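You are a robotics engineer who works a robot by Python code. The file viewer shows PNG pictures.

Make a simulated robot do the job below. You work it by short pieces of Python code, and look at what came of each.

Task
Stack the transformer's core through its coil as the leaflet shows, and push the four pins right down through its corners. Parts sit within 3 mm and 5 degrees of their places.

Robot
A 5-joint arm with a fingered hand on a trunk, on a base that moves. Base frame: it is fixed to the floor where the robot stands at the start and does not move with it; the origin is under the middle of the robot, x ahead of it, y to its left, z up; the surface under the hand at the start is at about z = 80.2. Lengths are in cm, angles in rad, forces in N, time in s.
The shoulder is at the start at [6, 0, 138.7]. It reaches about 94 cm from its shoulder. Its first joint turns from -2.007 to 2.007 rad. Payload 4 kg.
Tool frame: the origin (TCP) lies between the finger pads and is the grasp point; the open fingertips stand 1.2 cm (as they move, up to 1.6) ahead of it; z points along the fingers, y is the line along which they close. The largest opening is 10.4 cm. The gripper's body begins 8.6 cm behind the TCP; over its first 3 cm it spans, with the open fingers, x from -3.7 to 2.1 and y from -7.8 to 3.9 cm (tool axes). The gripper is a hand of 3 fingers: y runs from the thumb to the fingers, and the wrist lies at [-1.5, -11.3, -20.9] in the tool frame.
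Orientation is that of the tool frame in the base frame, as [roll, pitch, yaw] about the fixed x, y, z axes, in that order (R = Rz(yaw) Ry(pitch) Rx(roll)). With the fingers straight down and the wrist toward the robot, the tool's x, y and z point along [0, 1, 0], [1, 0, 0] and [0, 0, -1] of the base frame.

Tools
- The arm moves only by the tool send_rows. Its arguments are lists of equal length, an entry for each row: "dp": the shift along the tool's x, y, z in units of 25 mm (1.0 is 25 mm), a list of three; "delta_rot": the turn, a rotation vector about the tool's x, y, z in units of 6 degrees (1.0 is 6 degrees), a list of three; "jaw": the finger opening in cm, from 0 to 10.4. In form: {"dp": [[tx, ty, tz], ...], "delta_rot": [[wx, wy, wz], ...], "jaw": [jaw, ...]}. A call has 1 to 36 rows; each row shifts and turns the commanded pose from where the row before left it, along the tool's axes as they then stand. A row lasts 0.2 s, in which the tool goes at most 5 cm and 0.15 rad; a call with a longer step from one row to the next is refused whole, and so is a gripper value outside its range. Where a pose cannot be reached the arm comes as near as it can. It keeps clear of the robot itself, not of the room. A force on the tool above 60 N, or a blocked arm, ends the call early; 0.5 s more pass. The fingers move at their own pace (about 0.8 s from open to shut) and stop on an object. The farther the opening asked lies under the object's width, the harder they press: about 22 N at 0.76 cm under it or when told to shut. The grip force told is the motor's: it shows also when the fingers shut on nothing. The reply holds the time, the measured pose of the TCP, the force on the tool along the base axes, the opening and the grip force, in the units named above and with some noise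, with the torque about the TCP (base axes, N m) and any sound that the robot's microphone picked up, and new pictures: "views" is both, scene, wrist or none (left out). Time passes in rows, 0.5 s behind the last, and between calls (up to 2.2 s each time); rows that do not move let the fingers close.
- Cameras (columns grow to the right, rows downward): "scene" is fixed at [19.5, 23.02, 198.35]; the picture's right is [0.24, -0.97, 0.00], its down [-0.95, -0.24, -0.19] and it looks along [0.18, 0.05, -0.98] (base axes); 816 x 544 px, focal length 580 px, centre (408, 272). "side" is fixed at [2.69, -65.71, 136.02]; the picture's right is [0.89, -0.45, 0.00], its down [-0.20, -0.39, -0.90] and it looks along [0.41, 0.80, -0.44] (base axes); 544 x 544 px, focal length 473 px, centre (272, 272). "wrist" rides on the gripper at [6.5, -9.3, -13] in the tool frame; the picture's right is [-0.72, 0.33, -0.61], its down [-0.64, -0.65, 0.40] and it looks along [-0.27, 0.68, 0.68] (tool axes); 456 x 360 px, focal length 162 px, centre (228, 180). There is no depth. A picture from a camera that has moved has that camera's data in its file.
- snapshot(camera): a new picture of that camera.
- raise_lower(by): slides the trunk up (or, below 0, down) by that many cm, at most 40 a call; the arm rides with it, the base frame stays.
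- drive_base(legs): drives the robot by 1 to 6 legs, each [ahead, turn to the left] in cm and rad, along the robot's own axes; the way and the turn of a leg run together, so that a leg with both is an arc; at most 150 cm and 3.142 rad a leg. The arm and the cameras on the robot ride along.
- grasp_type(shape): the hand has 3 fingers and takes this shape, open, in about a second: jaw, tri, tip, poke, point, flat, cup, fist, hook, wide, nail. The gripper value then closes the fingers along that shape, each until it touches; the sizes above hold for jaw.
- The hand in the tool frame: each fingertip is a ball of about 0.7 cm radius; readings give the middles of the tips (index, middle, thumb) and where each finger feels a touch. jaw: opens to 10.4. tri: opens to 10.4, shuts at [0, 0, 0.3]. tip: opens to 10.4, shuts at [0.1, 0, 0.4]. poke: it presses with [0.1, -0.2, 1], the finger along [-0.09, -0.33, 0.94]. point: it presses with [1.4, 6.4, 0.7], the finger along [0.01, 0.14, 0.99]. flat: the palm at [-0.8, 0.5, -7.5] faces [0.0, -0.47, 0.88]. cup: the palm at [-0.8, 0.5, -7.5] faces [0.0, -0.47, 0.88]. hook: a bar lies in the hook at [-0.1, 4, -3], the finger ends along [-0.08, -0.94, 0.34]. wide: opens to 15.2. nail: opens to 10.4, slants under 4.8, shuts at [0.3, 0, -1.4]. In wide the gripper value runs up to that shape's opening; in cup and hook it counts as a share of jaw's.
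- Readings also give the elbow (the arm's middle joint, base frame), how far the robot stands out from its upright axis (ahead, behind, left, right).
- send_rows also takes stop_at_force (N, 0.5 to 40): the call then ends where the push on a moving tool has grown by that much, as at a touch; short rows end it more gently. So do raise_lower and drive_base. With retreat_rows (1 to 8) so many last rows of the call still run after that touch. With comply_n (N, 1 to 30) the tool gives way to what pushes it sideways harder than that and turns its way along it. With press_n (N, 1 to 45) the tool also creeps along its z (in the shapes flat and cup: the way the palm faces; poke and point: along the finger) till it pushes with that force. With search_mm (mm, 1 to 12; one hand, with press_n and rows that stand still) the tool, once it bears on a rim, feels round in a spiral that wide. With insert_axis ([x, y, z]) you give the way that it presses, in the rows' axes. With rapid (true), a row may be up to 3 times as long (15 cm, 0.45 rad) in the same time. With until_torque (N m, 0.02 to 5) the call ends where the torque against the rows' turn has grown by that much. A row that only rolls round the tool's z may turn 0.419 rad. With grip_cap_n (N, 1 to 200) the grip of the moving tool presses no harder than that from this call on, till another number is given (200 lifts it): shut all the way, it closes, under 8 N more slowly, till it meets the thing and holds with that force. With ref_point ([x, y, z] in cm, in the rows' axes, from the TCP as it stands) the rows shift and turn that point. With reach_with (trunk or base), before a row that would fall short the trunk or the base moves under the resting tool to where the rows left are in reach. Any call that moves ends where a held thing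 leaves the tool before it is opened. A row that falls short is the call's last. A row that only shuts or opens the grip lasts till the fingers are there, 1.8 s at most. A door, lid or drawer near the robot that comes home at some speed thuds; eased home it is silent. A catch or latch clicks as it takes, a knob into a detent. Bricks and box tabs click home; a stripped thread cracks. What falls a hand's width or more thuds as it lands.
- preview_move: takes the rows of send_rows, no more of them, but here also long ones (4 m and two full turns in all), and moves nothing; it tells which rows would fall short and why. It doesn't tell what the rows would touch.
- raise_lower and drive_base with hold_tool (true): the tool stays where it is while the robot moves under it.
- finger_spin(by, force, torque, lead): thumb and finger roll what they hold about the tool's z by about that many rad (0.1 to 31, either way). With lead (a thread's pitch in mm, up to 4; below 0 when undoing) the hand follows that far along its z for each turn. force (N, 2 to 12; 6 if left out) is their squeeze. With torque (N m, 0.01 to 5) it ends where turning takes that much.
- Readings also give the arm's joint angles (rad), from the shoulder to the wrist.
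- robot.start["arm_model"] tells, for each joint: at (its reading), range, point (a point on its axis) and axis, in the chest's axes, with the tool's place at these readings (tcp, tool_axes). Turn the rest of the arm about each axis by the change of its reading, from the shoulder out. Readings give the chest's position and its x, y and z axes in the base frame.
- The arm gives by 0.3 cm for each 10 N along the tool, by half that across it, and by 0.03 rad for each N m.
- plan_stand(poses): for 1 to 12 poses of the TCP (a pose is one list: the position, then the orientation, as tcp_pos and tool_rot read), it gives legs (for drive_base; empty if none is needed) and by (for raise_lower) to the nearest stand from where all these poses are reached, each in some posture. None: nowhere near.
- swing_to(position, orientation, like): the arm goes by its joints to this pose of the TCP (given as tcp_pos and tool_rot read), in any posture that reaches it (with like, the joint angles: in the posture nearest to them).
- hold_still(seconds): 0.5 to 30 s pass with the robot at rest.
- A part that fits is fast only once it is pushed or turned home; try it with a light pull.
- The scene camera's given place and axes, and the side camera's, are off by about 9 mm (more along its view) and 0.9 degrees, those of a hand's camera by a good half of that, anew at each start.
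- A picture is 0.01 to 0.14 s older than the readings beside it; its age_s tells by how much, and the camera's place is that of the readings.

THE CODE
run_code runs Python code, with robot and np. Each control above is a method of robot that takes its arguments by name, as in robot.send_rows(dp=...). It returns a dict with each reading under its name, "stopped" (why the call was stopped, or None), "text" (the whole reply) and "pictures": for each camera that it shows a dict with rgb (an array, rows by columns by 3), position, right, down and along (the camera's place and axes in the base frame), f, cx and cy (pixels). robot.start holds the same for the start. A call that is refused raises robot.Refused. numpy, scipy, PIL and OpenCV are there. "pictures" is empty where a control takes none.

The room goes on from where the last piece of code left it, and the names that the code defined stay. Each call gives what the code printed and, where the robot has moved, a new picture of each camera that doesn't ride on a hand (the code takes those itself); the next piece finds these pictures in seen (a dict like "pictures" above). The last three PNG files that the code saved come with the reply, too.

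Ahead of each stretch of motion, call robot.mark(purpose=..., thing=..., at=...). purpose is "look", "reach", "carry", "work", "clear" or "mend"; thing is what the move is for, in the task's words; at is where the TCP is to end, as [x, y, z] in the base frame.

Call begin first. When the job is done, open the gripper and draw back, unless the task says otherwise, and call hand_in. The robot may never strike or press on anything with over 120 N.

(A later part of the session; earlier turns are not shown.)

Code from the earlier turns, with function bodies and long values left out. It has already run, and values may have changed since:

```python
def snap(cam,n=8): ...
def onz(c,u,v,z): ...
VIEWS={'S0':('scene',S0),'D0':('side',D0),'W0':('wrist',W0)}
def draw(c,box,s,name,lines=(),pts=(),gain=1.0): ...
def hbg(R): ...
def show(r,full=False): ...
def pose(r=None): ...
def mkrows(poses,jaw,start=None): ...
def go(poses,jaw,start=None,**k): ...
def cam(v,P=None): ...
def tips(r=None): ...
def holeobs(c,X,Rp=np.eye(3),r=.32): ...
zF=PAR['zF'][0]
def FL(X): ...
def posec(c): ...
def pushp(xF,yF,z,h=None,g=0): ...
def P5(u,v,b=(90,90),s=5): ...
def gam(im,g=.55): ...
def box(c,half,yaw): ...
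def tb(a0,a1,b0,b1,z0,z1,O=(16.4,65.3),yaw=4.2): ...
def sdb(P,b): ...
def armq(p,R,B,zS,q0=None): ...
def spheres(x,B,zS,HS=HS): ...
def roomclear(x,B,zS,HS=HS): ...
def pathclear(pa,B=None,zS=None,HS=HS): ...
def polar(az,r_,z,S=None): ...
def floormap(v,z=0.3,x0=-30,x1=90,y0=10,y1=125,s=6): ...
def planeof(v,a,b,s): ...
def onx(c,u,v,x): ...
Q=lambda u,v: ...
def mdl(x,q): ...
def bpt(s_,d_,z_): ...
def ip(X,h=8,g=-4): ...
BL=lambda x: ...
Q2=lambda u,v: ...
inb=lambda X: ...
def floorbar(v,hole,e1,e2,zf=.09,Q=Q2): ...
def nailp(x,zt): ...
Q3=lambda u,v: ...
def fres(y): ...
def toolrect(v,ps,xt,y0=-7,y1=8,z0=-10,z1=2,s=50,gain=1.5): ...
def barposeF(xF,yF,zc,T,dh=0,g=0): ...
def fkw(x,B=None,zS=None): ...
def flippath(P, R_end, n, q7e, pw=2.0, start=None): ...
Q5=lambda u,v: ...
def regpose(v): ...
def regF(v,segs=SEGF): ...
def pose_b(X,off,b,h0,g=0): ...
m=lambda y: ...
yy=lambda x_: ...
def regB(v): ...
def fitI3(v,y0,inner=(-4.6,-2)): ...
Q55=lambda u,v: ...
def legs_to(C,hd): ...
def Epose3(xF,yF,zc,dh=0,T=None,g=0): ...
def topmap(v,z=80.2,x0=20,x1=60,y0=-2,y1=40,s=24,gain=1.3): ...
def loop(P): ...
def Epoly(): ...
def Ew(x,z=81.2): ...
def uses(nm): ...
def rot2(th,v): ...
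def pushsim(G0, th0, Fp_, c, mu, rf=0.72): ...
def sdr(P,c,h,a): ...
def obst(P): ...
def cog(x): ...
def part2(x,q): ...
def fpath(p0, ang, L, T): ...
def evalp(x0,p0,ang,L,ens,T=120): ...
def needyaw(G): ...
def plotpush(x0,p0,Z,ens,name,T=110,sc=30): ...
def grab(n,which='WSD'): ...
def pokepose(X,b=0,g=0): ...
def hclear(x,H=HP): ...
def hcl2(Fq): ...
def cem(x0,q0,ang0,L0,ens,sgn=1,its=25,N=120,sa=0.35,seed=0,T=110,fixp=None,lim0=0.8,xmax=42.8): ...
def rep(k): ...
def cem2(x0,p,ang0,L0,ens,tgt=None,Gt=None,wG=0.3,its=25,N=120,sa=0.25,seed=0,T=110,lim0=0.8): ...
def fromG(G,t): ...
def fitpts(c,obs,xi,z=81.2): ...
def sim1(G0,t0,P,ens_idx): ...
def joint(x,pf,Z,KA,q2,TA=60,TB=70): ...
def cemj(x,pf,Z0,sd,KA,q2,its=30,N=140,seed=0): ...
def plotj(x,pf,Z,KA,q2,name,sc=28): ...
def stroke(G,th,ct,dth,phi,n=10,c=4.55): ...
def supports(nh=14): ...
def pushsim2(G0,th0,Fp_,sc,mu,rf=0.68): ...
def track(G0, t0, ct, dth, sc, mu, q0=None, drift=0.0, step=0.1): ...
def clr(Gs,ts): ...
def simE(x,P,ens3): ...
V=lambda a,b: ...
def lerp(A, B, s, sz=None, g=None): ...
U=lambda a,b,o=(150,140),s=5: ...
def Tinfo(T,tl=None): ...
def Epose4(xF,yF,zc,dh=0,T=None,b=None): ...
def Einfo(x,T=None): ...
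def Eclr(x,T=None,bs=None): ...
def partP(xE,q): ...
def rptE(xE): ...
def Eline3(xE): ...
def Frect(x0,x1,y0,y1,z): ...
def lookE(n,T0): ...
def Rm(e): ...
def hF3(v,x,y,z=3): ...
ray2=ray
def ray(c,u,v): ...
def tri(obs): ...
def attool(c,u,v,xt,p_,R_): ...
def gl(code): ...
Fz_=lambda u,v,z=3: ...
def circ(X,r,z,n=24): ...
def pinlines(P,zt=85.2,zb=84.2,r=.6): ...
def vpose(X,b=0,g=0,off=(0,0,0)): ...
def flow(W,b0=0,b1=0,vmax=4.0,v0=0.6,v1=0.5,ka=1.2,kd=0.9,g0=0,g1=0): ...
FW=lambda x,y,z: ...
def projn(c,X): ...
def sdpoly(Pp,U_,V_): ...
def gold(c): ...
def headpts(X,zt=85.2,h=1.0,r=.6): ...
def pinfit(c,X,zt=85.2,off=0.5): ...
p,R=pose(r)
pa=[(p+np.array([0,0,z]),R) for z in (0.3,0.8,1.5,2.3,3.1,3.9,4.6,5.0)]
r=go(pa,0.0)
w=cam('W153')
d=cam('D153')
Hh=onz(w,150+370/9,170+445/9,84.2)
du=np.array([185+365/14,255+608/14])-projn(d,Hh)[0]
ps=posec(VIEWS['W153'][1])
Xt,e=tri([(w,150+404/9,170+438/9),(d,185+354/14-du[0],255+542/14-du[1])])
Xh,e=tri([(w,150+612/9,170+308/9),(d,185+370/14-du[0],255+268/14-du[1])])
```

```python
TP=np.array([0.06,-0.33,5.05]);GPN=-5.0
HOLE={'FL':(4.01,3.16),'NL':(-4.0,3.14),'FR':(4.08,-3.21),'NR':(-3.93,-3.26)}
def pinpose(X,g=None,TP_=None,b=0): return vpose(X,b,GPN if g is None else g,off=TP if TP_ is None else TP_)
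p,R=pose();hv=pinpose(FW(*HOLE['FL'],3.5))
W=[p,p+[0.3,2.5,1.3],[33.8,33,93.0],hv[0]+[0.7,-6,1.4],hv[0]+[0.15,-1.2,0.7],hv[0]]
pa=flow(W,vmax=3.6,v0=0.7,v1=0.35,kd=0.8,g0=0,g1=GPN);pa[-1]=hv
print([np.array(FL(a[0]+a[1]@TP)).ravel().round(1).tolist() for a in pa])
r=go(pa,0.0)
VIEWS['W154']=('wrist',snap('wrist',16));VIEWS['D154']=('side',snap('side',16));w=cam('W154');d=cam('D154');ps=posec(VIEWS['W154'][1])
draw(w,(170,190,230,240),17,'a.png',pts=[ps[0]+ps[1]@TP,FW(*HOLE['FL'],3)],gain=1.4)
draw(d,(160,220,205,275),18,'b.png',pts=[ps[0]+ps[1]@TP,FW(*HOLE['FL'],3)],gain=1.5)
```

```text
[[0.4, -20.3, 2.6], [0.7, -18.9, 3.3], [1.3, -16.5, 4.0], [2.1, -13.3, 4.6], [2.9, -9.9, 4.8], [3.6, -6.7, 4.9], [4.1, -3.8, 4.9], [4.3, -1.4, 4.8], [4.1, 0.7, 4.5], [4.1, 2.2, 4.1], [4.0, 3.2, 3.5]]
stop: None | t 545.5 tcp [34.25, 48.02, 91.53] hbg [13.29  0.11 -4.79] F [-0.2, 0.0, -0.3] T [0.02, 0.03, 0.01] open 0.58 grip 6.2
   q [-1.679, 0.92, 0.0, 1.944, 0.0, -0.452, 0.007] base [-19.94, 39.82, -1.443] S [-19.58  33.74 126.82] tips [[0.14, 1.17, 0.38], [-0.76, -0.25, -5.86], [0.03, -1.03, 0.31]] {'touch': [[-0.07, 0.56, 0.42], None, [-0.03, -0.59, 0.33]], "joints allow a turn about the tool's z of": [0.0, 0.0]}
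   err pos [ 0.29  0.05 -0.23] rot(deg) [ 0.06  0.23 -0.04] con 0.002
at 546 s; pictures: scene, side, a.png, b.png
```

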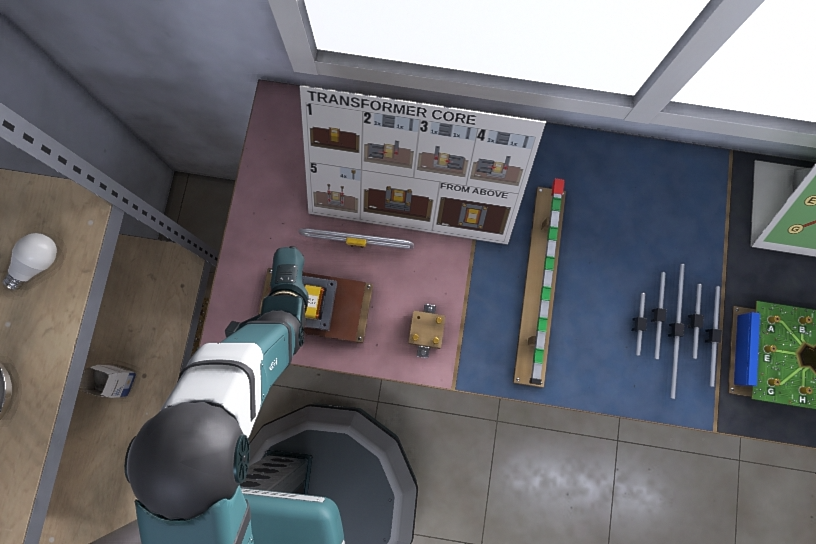

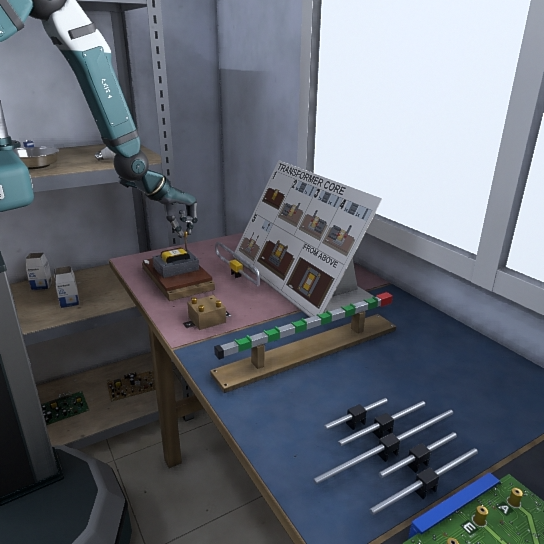

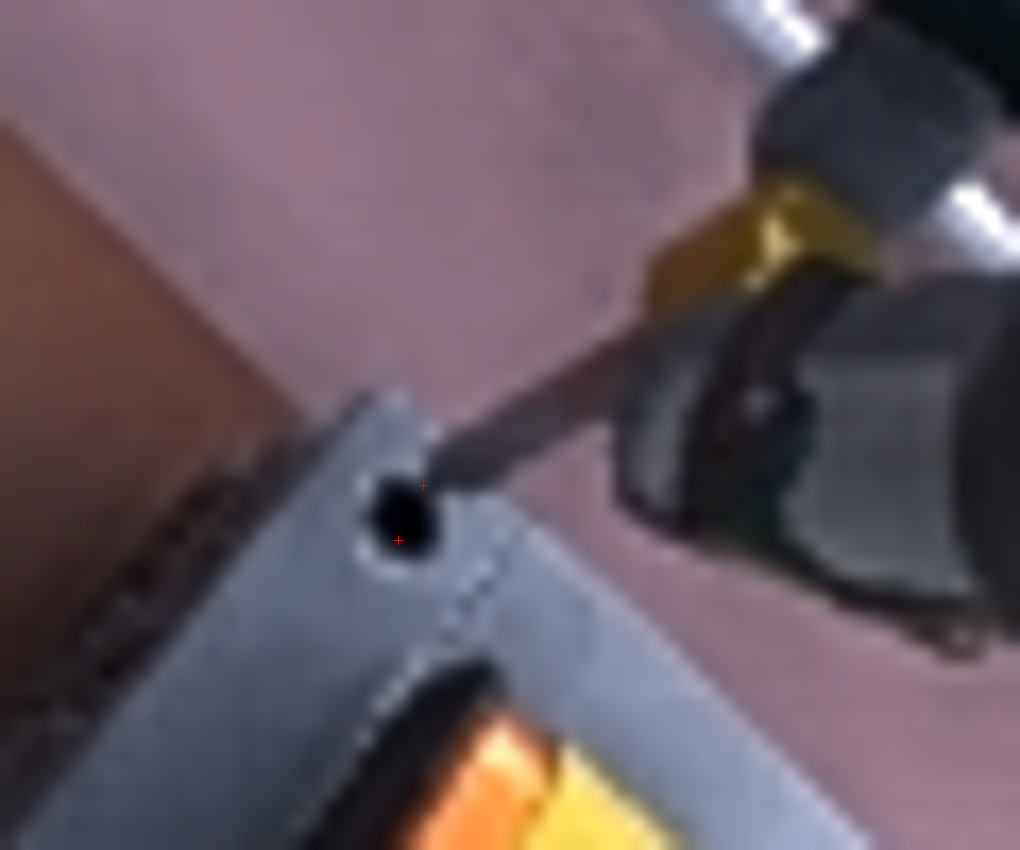

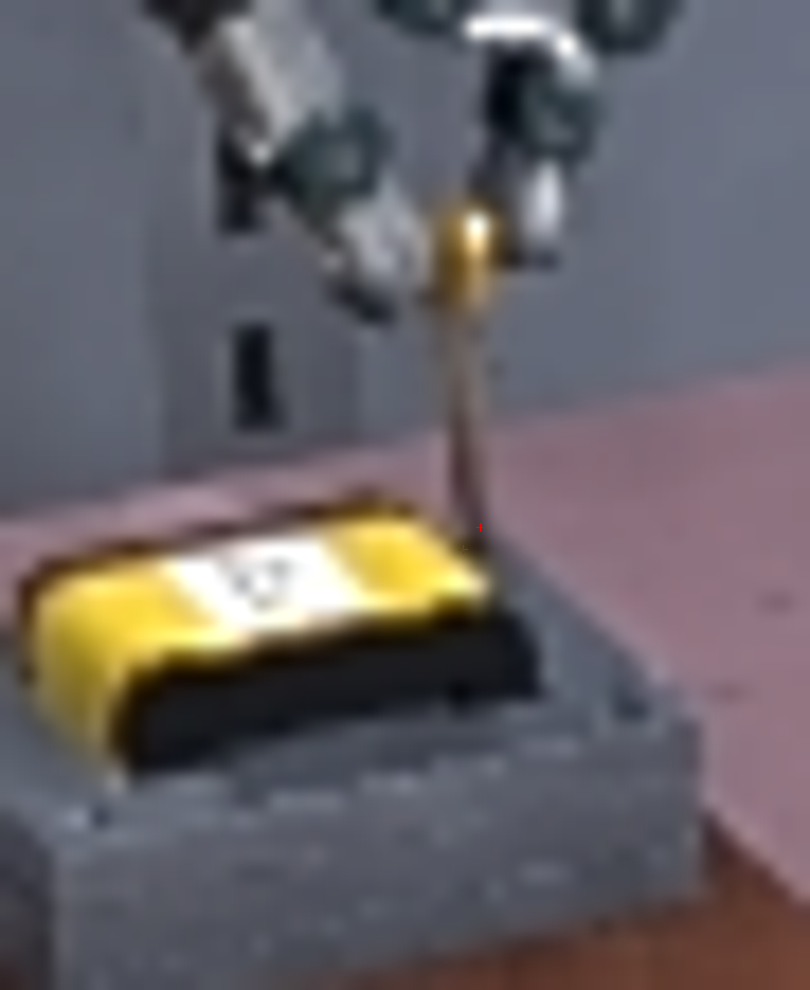

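```python
def pinoff(v,key,TP_):
    c=cam(v);ps=posec(VIEWS[v][1]);tp=ps[0]+ps[1]@TP_
    u=holeobs(c,FW(*HOLE[key],3));H=onz(c,u[0],u[1],zF+3)
    print('hole px',u,'F',np.array(FL(H)).ravel(),'tip F',np.array(FL(tp)).ravel(),'tip px',projn(c,tp)[0],'hbg',hbg(ps[1]))
    return H,tp,ps
H,tp,ps=pinoff('W154','FL',TP)
print(np.array(FL(onz(w,170+403/17,190+517/17,zF+3))).ravel(), ps[0], r['tcp_pos'])
```

```text
hole px [194.15 220.18] F [4.25 3.21 2.99] tip F [4.35 3.32 3.23] tip px [194.89 218.53] hbg [13.2   0.2  -4.88]
[4.18 3.24 2.99] [34.3  48.14 91.49] [34.25, 48.02, 91.53]
at 546 s; pictures: none, as the robot has not moved
```

```python
def insert_rows(ps,tp,H,zend,g=None):
    h_,b_,g_=hbg(ps[1]);out=[];z0=tp[2]-zF
    zs=[z0-0.03,min(z0-0.1,3.1),2.85,2.5,2.1,1.65,1.2,0.85,0.6,0.3,0.0]
    zs=[z for z in zs if z>zend+0.1]+[zend]
    for k,z in enumerate(zs):
        u=min(1,0.7+0.3*k);X=np.r_[tp[:2]+(H[:2]-tp[:2])*u,zF+z]
        out.append((ps[0]+X-tp,ps[1]))
    return out
Hm=0.5*(H+onz(w,170+403/17,190+517/17,zF+3))
pa=insert_rows(ps,tp,Hm,0.6)
r=go(pa,0.0,start=ps,stop_at_force=2.5)
VIEWS['W155']=('wrist',snap('wrist',12));VIEWS['D155']=('side',snap('side',12));w=cam('W155');d=cam('D155')
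draw(w,(170,180,250,250),13,'a.png',pts=[FW(*HOLE['FL'],3)],gain=1.4)
draw(d,(160,220,205,275),18,'b.png',gain=1.5)
```

```text
stop: None | t 547.7 tcp [34.1, 47.98, 88.91] hbg [13.18  0.11 -4.79] F [0.4, -0.4, -0.8] T [0.02, 0.04, 0.0] open 0.55 grip 5.9
   q [-1.677, 0.99, 0.0, 1.915, 0.0, -0.492, 0.005] base [-19.94, 39.82, -1.443] S [-19.58  33.73 126.82] tips [[0.17, 0.98, 0.46], [-0.73, -0.24, -5.95], [0.03, -1.03, 0.31]] {'touch': [[0.04, 0.63, 0.46], None, [-0.04, -0.62, 0.34]], "joints allow a turn about the tool's z of": [0.0, 0.0]}
   err pos [-0.08 -0.05  0.06] rot(deg) [-0.11  0.07 -0.03] con 0.0002
at 548 s; pictures: scene, side, a.png, b.png
```

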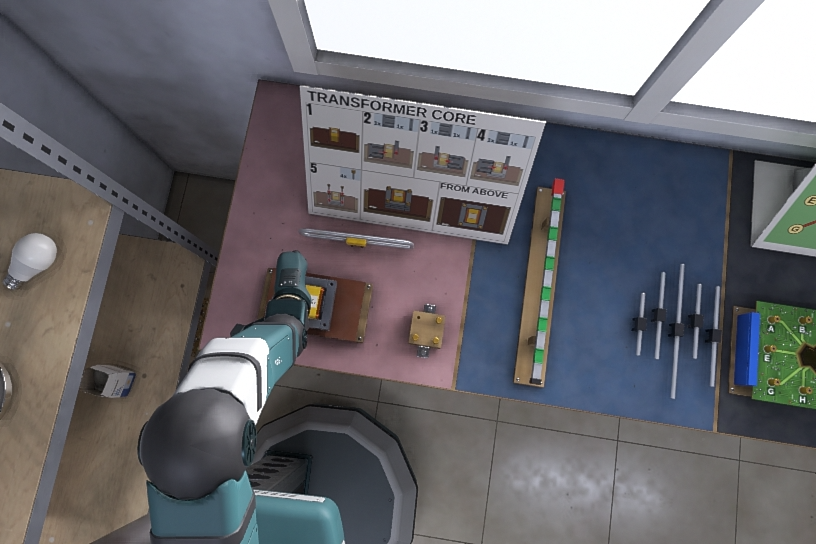

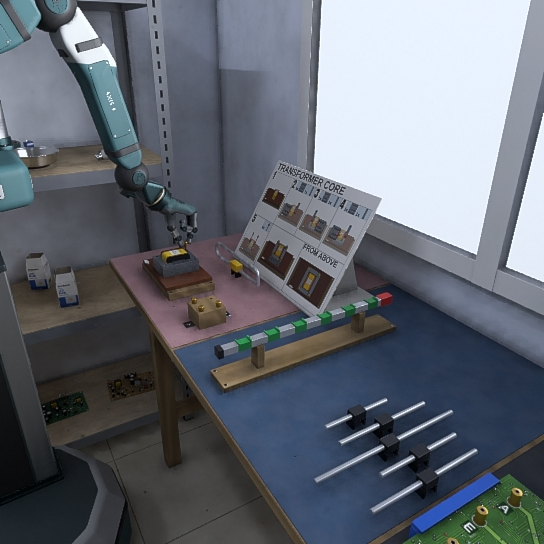

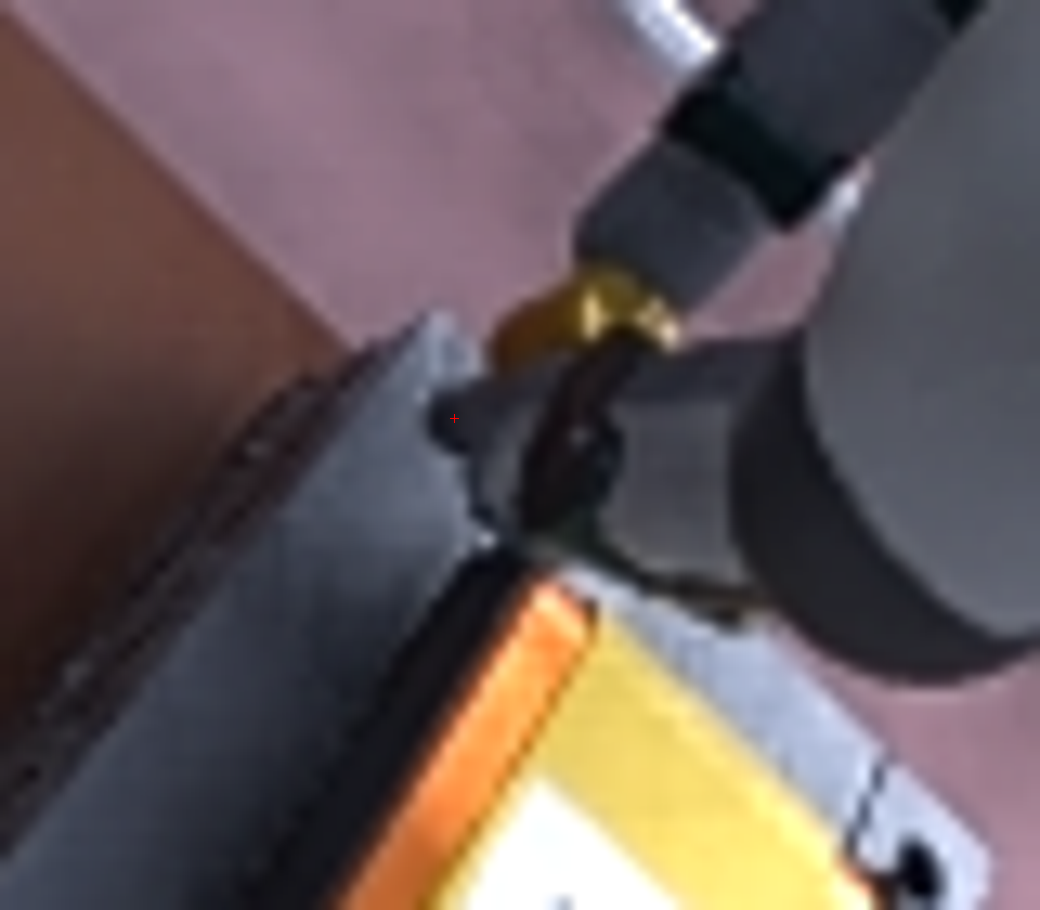

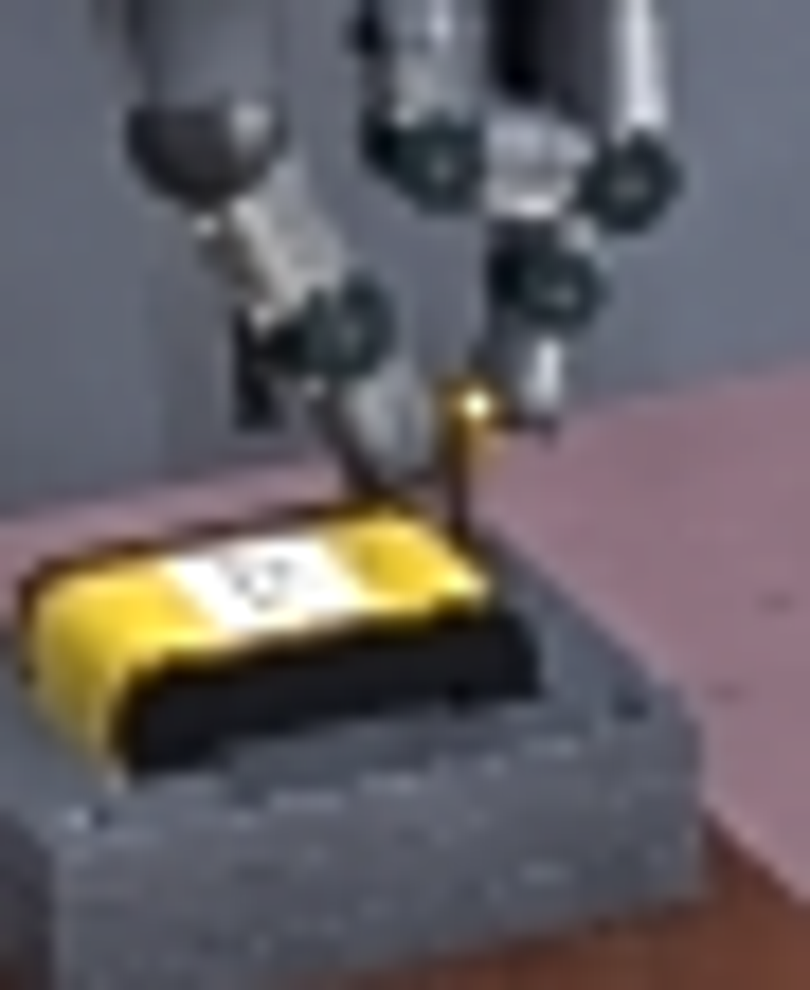

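```python
robot.mark(purpose='clear',thing='first pin',at=[34.1,48.0,90.5])
p,R=pose(r)
rows=mkrows([(p,R),(p+[0,0,0.25],R),(p+[0,0,0.9],R),(p+[0,-0.1,1.6],R)],2.1,(p,R))
r=show(robot.send_rows(**rows))
print([l for l in r['text'].split('\n') if 'sound' in l or 'click' in l or 'thud' in l])
VIEWS['W156']=('wrist',snap('wrist',12));VIEWS['D156']=('side',snap('side',12));w=cam('W156');d=cam('D156')
X_=FW(*HOLE['FL'],3)
draw(w,(170,180,250,250),13,'a.png',lines=[circ(X_,.6,zF+3),circ(X_,.6,zF+4)],gain=1.4)
draw(d,(160,220,205,275),18,'b.png',lines=[circ(X_,.6,zF+3),circ(X_,.6,zF+4)],gain=1.5)
```

```text
stop: None | t 549.8 tcp [34.02, 48.0, 90.52] hbg [13.18  0.11 -4.79] F [-0.1, 0.2, -0.4] T [0.01, 0.01, 0.02] open 2.29 grip 0.0
   q [-1.677, 0.944, 0.0, 1.937, 0.0, -0.471, 0.005] base [-19.94, 39.82, -1.443] S [-19.57  33.73 126.82] tips [[-0.04, 1.83, 0.37], [-0.91, -0.43, -4.68], [-0.04, -1.99, 0.3]] {"joints allow a turn about the tool's z of": [0.0, 0.0]}
[]
at 550 s; pictures: scene, side, a.png, b.png
```

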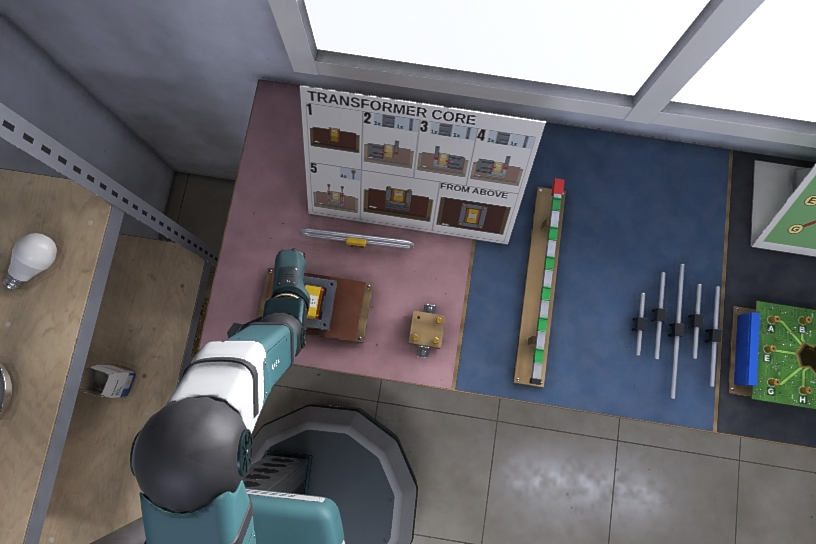

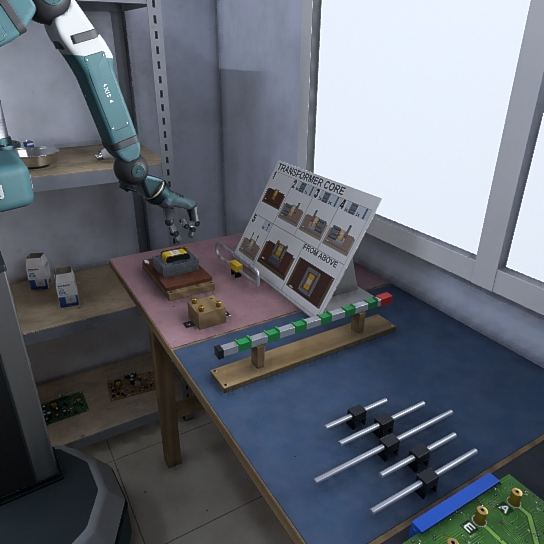

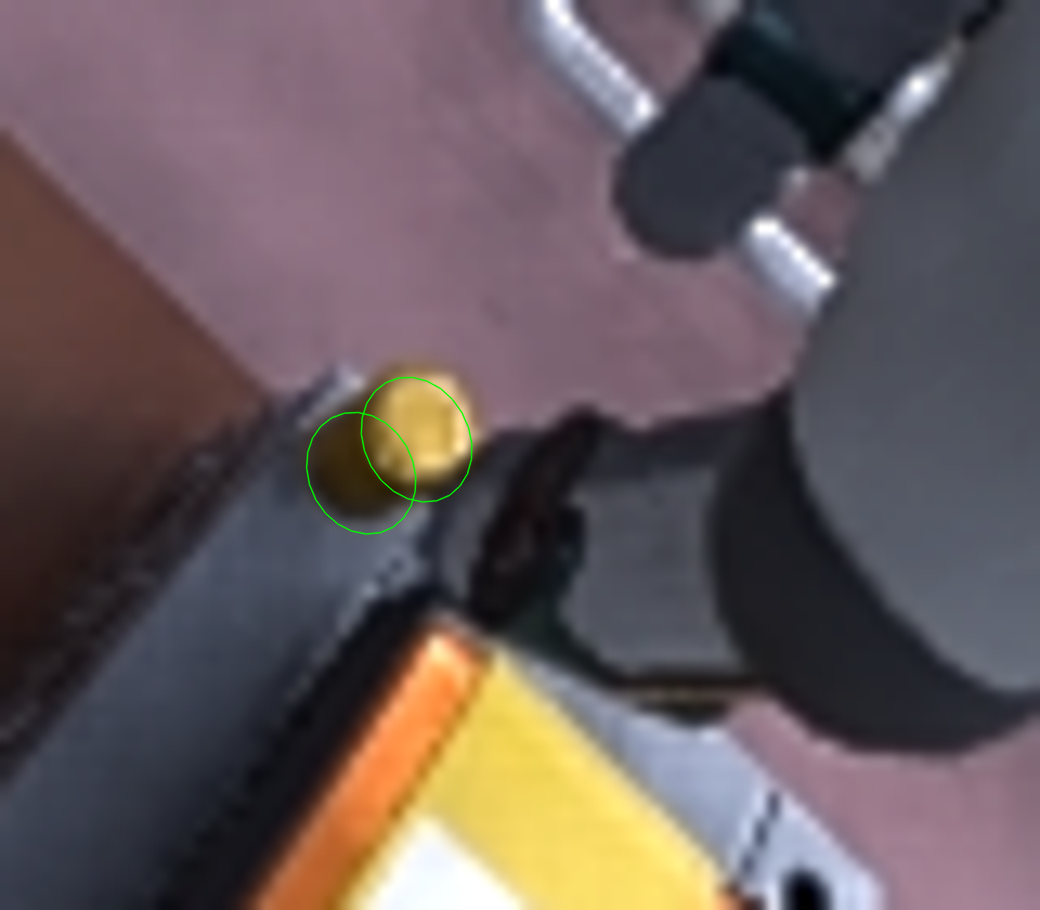

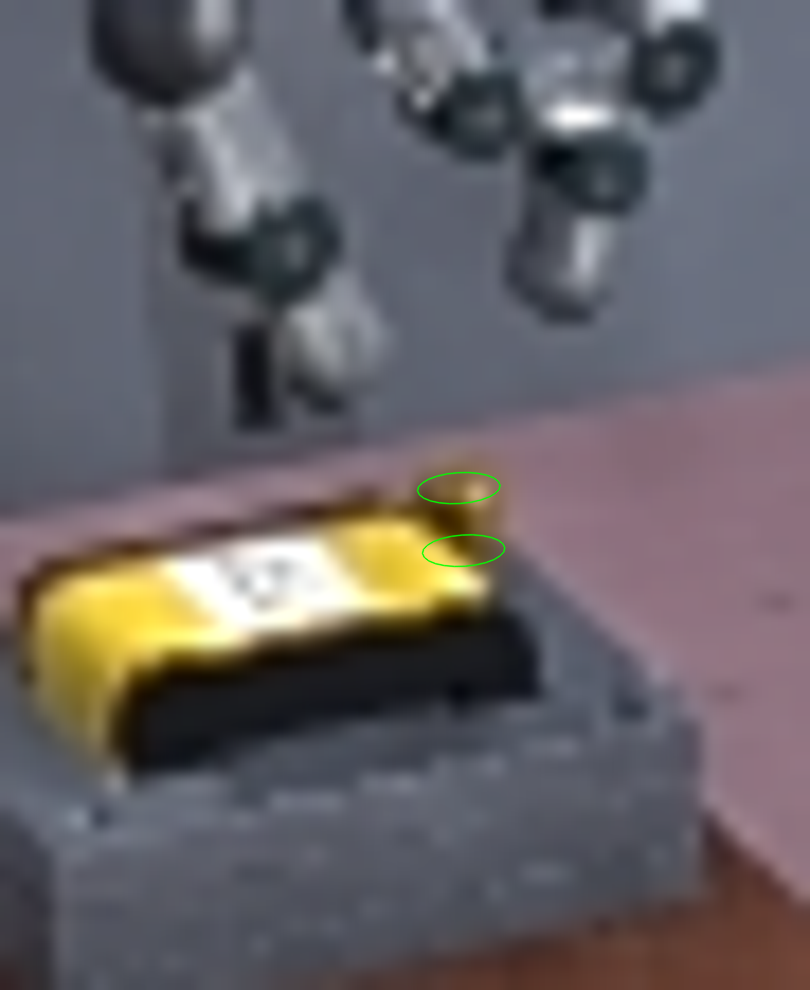

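```python
PIN={'a':np.array([28.37,23.45]),'b':np.array([28.67,19.47]),'c':np.array([32.37,23.74]),'d':np.array([32.66,19.76])}
MID=np.array([0.03,-0.06,0.37]);GPK=-2.0
def topin(k,n,left):
    p,R=pose();g0=hbg(R)[2];hv=vpose([*PIN[k],86.4],0,GPK,off=MID)
    W=[p,p+(hv[0]-p)*[.2,.2,0]+[0,0,0.3],p+(hv[0]-p)*[.65,.65,0]+[0,0,-0.5],hv[0]+(p-hv[0])*[.06,.06,0]+[0,0,1.1],hv[0]]
    pa=flow(W,vmax=4.2,v0=1.2,g0=g0,g1=GPK);pa[-1]=hv
    robot.mark(purpose='reach',thing='pin %s of four'%left,at=list(np.round([*PIN[k],85.45],2)))
    r=go(pa,2.1)
    VIEWS['W%d'%n]=('wrist',snap('wrist',8));w=cam('W%d'%n);ps=posec(VIEWS['W%d'%n][1]);o=pinfit(w,PIN[k])
    print('fit',o,o[0]-PIN[k],'in tool',ps[1].T@(np.r_[o[0],85.2]-ps[0]),ps[0])
    draw(w,(150,170,270,290),8,'a.png',lines=pinlines({k:o[0]},85.2,84.2,.6),pts=list(tips(r)[[0,2]]),gain=1.3)
    return r,o[0],ps
r,Xp_,ps=topin('d',157,'two')
```

```text
stop: None | t 552.3 tcp [32.4, 19.65, 87.04] hbg [-16.54  -0.11  -2.38] F [-0.7, 0.3, 0.6] T [-0.01, -0.03, 0.03] open 2.29 grip 0.1
   q [-1.154, 1.019, 0.0, 1.918, 0.0, -0.483, -0.003] base [-19.94, 39.82, -1.443] S [-19.59  33.72 126.82] tips [[-0.04, 1.83, 0.37], [-0.91, -0.43, -4.68], [-0.01, -1.81, 0.31]] {"joints allow a turn about the tool's z of": [0.0, 0.0]}
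   err pos [-0.3  -0.07  0.27] rot(deg) [-0.22 -0.33  0.05] con 0.0006
fit (array([32.63, 19.81]), np.float64(0.12), np.float64(0.63)) [-0.03  0.05] in tool [0.22 0.06 1.97] [32.44 19.64 87.17]
at 552 s; pictures: scene, side, a.png
```

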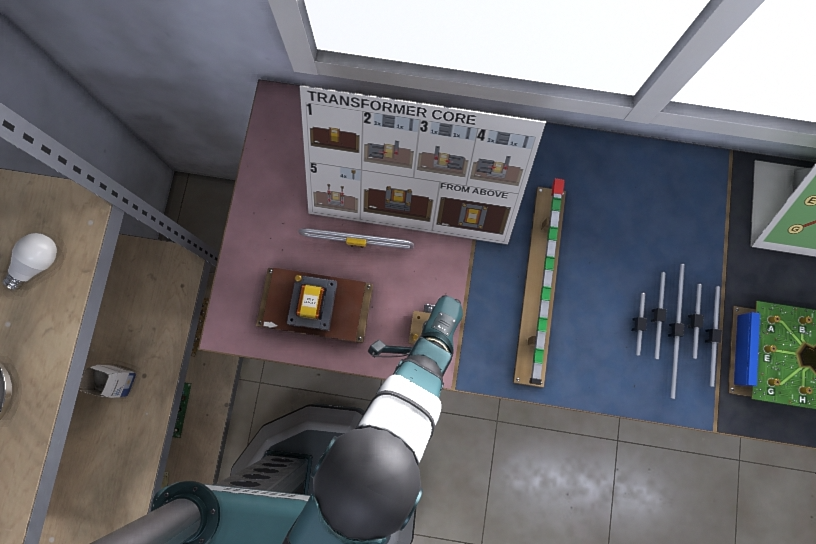

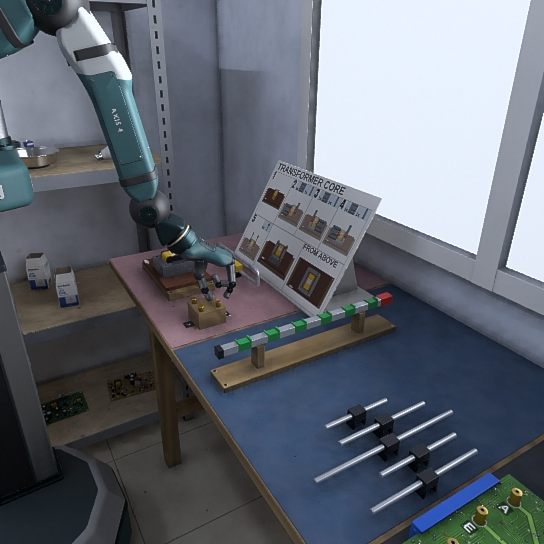

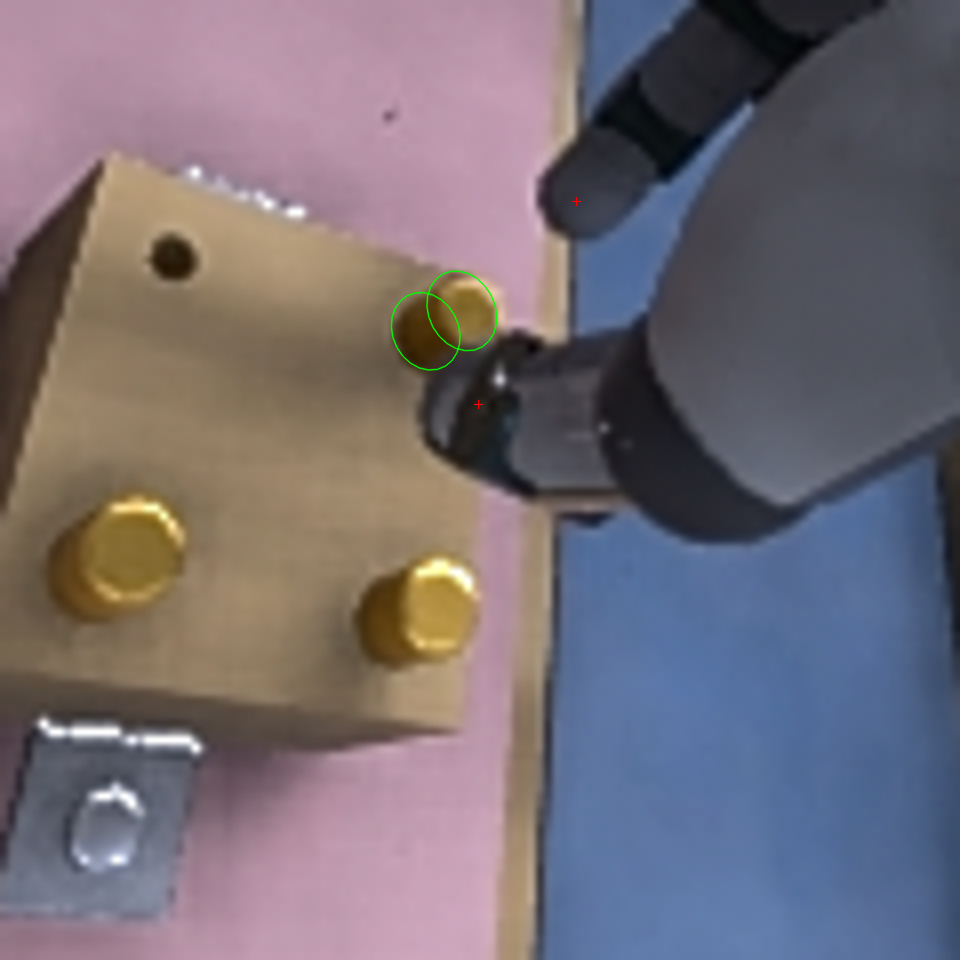

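```python
w=cam('W157')
offs=[pinfit(w,PIN[k])[0]-PIN[k] for k in 'ab'];print(offs)
def pick(Xp_,ps,r):
    s1=(np.r_[ps[0][:2],0.5*(ps[0][2]+r['tcp_pos'][2])],ps[1]);m0=s1[0]+s1[1]@MID;h_,b_,g_=hbg(ps[1])
    zs=[(0.6,m0[2]-0.3),(1,85.85),(1,85.45),(1,85.2),(1,85.08)]
    pa=[(s1[0]+np.r_[(Xp_-m0[:2])*u,z-m0[2]],s1[1]) for u,z in zs]
    r=go(pa,2.1,start=s1)
    r=show(robot.send_rows(dp=[[0,0,0]],delta_rot=[[0,0,0]],jaw=[0.0],grip_cap_n=6))
    t=r.get('touch') or [None]*3
    ok=t[0] is not None and t[2] is not None and 0.95<t[0][1]-t[2][1]<1.45 and abs(t[0][0]-t[2][0])<0.3
    return r,ok,pa[-1]
def carrypin(key,n,last,label):
    p,R=last;g0=hbg(R)[2];hv=pinpose(FW(*HOLE[key],3.75));dv=(hv[0]-p)*[1,1,0];dv/=np.linalg.norm(dv)
    up=[(p+np.array([0,0,z]),R) for z in (0.35,1.0,1.9,2.9,3.8)]
    p1=up[-1][0];hi=93.05 if key[1]=='L' else 92.7
    W=[p1,p1+dv*0.15+[0,0,1.2],p1+dv*2.2+[0,0,2.5],np.r_[(p1+dv*8)[:2],hi],np.r_[(hv[0]-dv*4.5)[:2],hi],hv[0]-dv*0.9+[0,0,0.55],hv[0]]
    pa=flow(W,vmax=3.6,v0=1.0,ka=0.9,v1=0.35,kd=0.8,g0=g0,g1=GPN);pa[-1]=hv
    print([np.array(FL(a[0]+a[1]@TP)).ravel().round(1).tolist() for a in pa])
    robot.mark(purpose='carry',thing=label,at=list(np.round(hv[0]-[0,0,3.1],2)))
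    r=go(up+pa,0.0,start=last)
    VIEWS['W%d'%n]=('wrist',snap('wrist',16));VIEWS['D%d'%n]=('side',snap('side',16));w=cam('W%d'%n);d=cam('D%d'%n);ps=posec(VIEWS['W%d'%n][1])
    draw(w,(170,190,230,240),17,'a.png',pts=[ps[0]+ps[1]@TP],gain=1.4)
    u=projn(d,FW(*HOLE[key],5))[0].astype(int)
    draw(d,(u[0]-22,u[1]-28,u[0]+22,u[1]+22),18,'b.png',pts=[ps[0]+ps[1]@TP,FW(*HOLE[key],3)],gain=1.5)
    return r
Xu=0.5*(PIN['d']+np.mean(offs,0))+0.5*Xp_;print(Xu)
r,ok,last=pick(Xu,ps,r);print(ok)
if ok: r=carrypin('FR',158,last,'second pin: to the far right corner hole')
```

```text
[array([-0.12, -0.01]), array([-0.13, -0.01])]
[32.58 19.78]
stop: None | t 553.5 tcp [32.68, 19.71, 85.46] hbg [-16.43   0.    -2.33] F [-0.5, 0.3, 0.7] T [0.01, 0.0, 0.05] open 2.29 grip 0.1
   q [-1.155, 1.065, 0.0, 1.885, 0.0, -0.494, -0.002] base [-19.94, 39.82, -1.443] S [-19.59  33.73 126.83] tips [[-0.04, 1.83, 0.37], [-0.91, -0.43, -4.68], [0.02, -1.91, 0.28]] {'touch': [None, None, [0.45, -2.26, 1.2]], "joints allow a turn about the tool's z of": [0.0, 0.0]}
   err pos [ 0.06 -0.03  0.01] rot(deg) [0.14 0.07 0.16] con 0.0025
stop: None | t 554.8 tcp [32.67, 19.71, 85.42] hbg [-16.43   0.    -2.33] F [-0.7, -0.1, 1.2] T [0.03, 0.04, -0.01] open 0.5 grip 5.9
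   q [-1.155, 1.066, 0.0, 1.885, 0.0, -0.494, -0.002] base [-19.94, 39.82, -1.443] S [-19.6   33.73 126.82] tips [[0.13, 1.04, 0.38], [-0.93, -0.37, -5.14], [0.0, -1.23, 0.28]] {'mean force': [-0.61, 0.41, 1.97], 'touch': [[0.06, 0.52, 0.46], None, [0.1, -0.84, 0.43]], "joints allow a turn about the tool's z of": [0.0, 0.0]}
True
[[0.4, -24.8, 2.0], [0.6, -23.5, 3.2], [1.0, -21.1, 3.9], [1.5, -18.1, 4.4], [2.1, -14.8, 4.4], [2.6, -11.8, 4.4], [3.1, -9.2, 4.4], [3.5, -7.0, 4.4], [3.8, -5.1, 4.4], [4.0, -3.9, 4.2], [4.1, -3.2, 3.8]]
stop: None | t 558.4 tcp [34.82, 41.61, 91.89] hbg [ 6.71  0.06 -4.5 ] F [0.9, -0.1, -0.6] T [-0.03, 0.03, 0.0] open 0.5 grip 6.2
   q [-1.562, 0.899, 0.0, 1.974, 0.0, -0.457, 0.002] base [-19.94, 39.82, -1.443] S [-19.57  33.73 126.82] tips [[0.06, 0.97, 0.36], [-0.88, -0.2, -5.86], [0.11, -1.16, 0.32]] {'touch': [[0.06, 0.47, 0.4], None, [0.1, -0.62, 0.28]], "joints allow a turn about the tool's z of": [0.0, 0.0]}
   err pos [ 0.33 -0.02 -0.12] rot(deg) [-0.    0.5  -0.02] con 0.0016
at 558 s; pictures: scene, side, a.png, b.png
```

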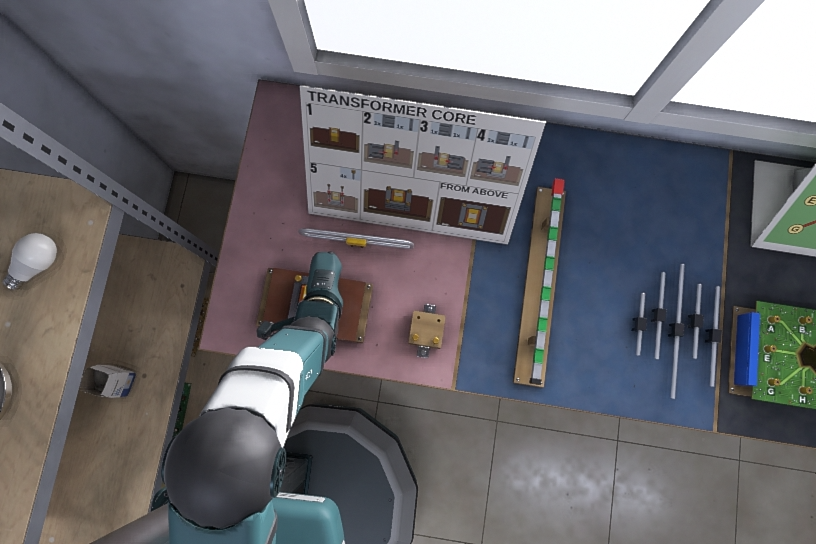

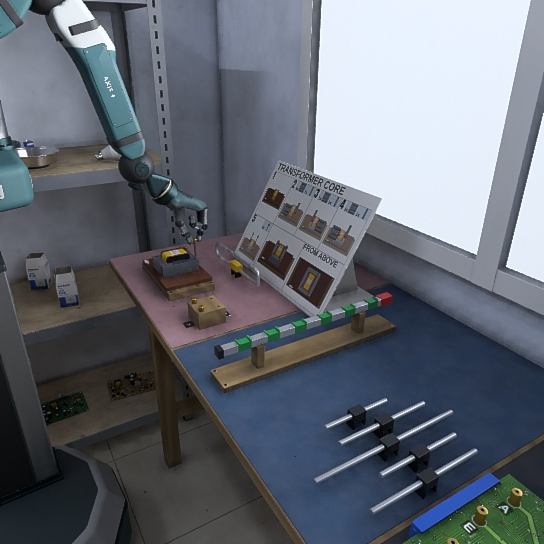

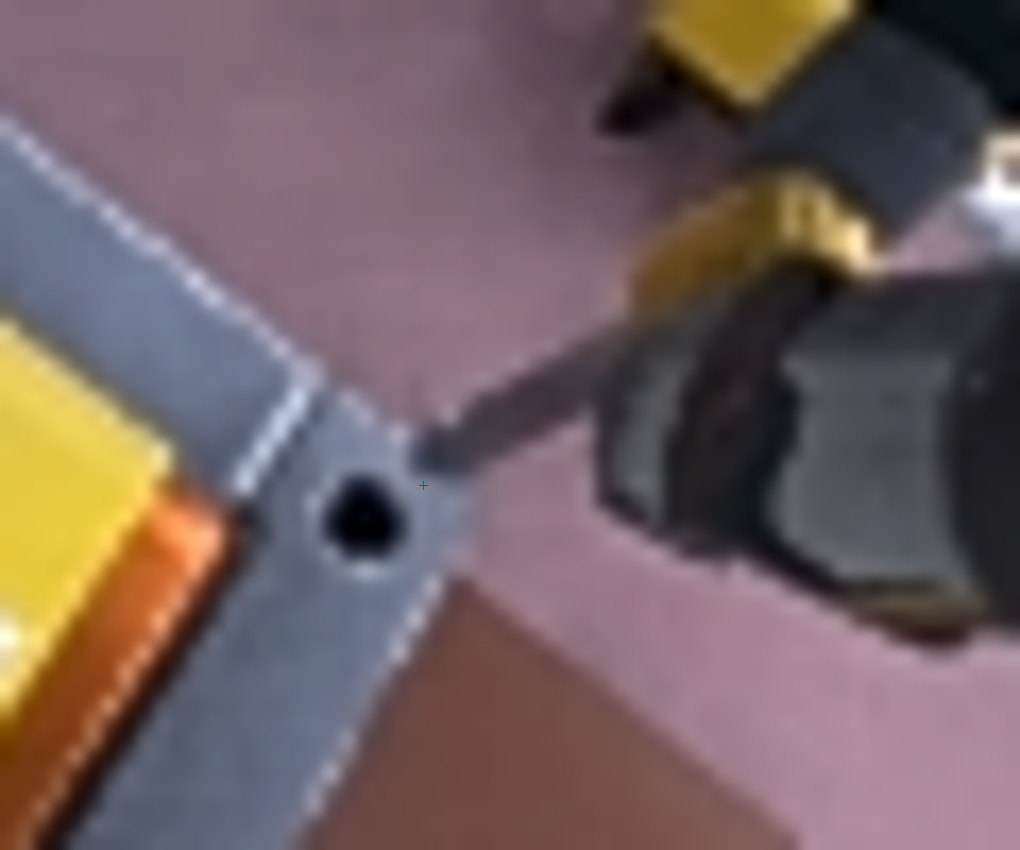

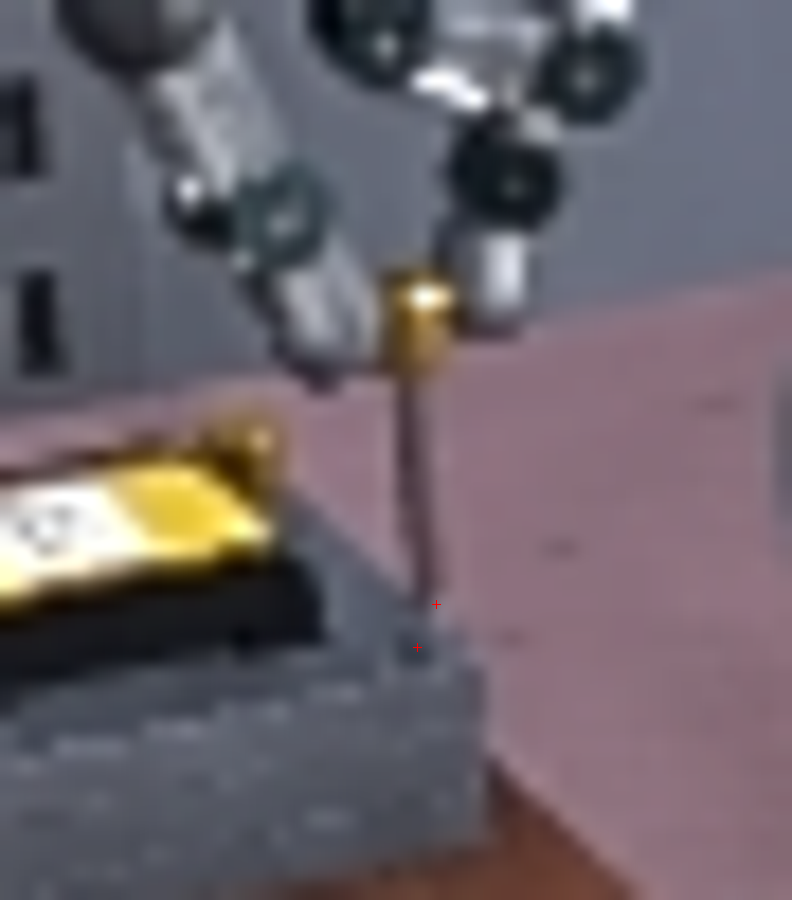

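```python
def tiptool(v,a,b,zt_=5.05):
    c=cam(v);ps=posec(VIEWS[v][1]);o,a_=ray2(c,170+a/17,190+b/17);o=ps[1].T@(o-ps[0]);a_=ps[1].T@a_;return o+a_*(zt_-o[2])/a_[2]
def putpin(v,key,a,b,ha,hb_,zend,n):
    TP_=tiptool(v,a,b);print('tip tool',TP_)
    H,tp,ps=pinoff(v,key,TP_);H2=onz(cam(v),170+ha/17,190+hb_/17,zF+3);print('manual hole',np.array(FL(H2)).ravel());Hm=0.5*(H+H2)
    print('shift',Hm-tp)
    return Hm,tp,ps
Hm,tp,ps=putpin('W158','FR',412,470,363,518,0.5,159)
d=cam('D158');u=projn(d,FW(*HOLE['FR'],5))[0].astype(int)
print('side: predicted tip-hole px',projn(d,tp)[0]-projn(d,Hm)[0],'seen',np.array([427-418,607-650])/18)
```

```text
tip tool [ 0.19 -0.29  5.05]
hole px [191.43 220.65] F [ 4.21 -3.24  2.99] tip F [ 4.41 -3.17  3.64] tip px [194.24 217.65] hbg [ 6.62  0.07 -4.56]
manual hole [ 4.22 -3.22  2.99]
shift [-0.19 -0.07 -0.65]
side: predicted tip-hole px [ 0.46 -2.54] seen [ 0.5  -2.39]
at 558 s; pictures: none, as the robot has not moved
```

```python
def insert_rows(ps,tp,H,zend):
    out=[];z0=tp[2]-zF
    zs=[(0.6,z0-(z0-3.1)*0.3),(1,z0-(z0-3.1)*0.7),(1,3.08)]+[(1,z) for z in (2.8,2.45,2.05,1.6,1.15,0.8) if z>zend+0.1]+[(1,zend)]
    for u,z in zs:
        X=np.r_[tp[:2]+(H[:2]-tp[:2])*u,zF+z];out.append((ps[0]+X-tp,ps[1]))
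    return out
def insert(ps,tp,Hm,zend,key,n,label):
    pa=insert_rows(ps,tp,Hm,zend)
    r=go(pa,0.0,start=ps,stop_at_force=2.5)
    VIEWS['W%d'%n]=('wrist',snap('wrist',8));VIEWS['D%d'%n]=('side',snap('side',8));w=cam('W%d'%n);d=cam('D%d'%n)
    draw(w,(170,180,250,250),13,'b.png',pts=[FW(*HOLE[key],3)],gain=1.4)
    u=projn(d,FW(*HOLE[key],5))[0].astype(int)
    draw(d,(u[0]-22,u[1]-28,u[0]+22,u[1]+22),18,'c.png',pts=[FW(*HOLE[key],3)],gain=1.5)
    return r,pa[-1]
r,last=insert(ps,tp,Hm,0.5,'FR',159,'second pin')
```

```text
stop: None | t 560.7 tcp [34.59, 41.56, 88.71] hbg [ 6.7   0.17 -4.5 ] F [-0.6, 0.1, 0.9] T [0.01, 0.0, 0.0] open 0.5 grip 6.2
   q [-1.562, 0.986, 0.0, 1.936, 0.0, -0.506, 0.002] base [-19.94, 39.82, -1.443] S [-19.58  33.73 126.82] tips [[0.06, 0.97, 0.36], [-0.88, -0.2, -5.86], [0.11, -1.16, 0.32]] {'touch': [[0.04, 0.46, 0.37], None, [0.03, -0.62, 0.33]], "joints allow a turn about the tool's z of": [0.0, 0.0]}
   err pos [-0.05  0.08 -0.04] rot(deg) [0.09 0.07 0.09] con 0.0042
at 561 s; pictures: scene, side, b.png, c.png
```

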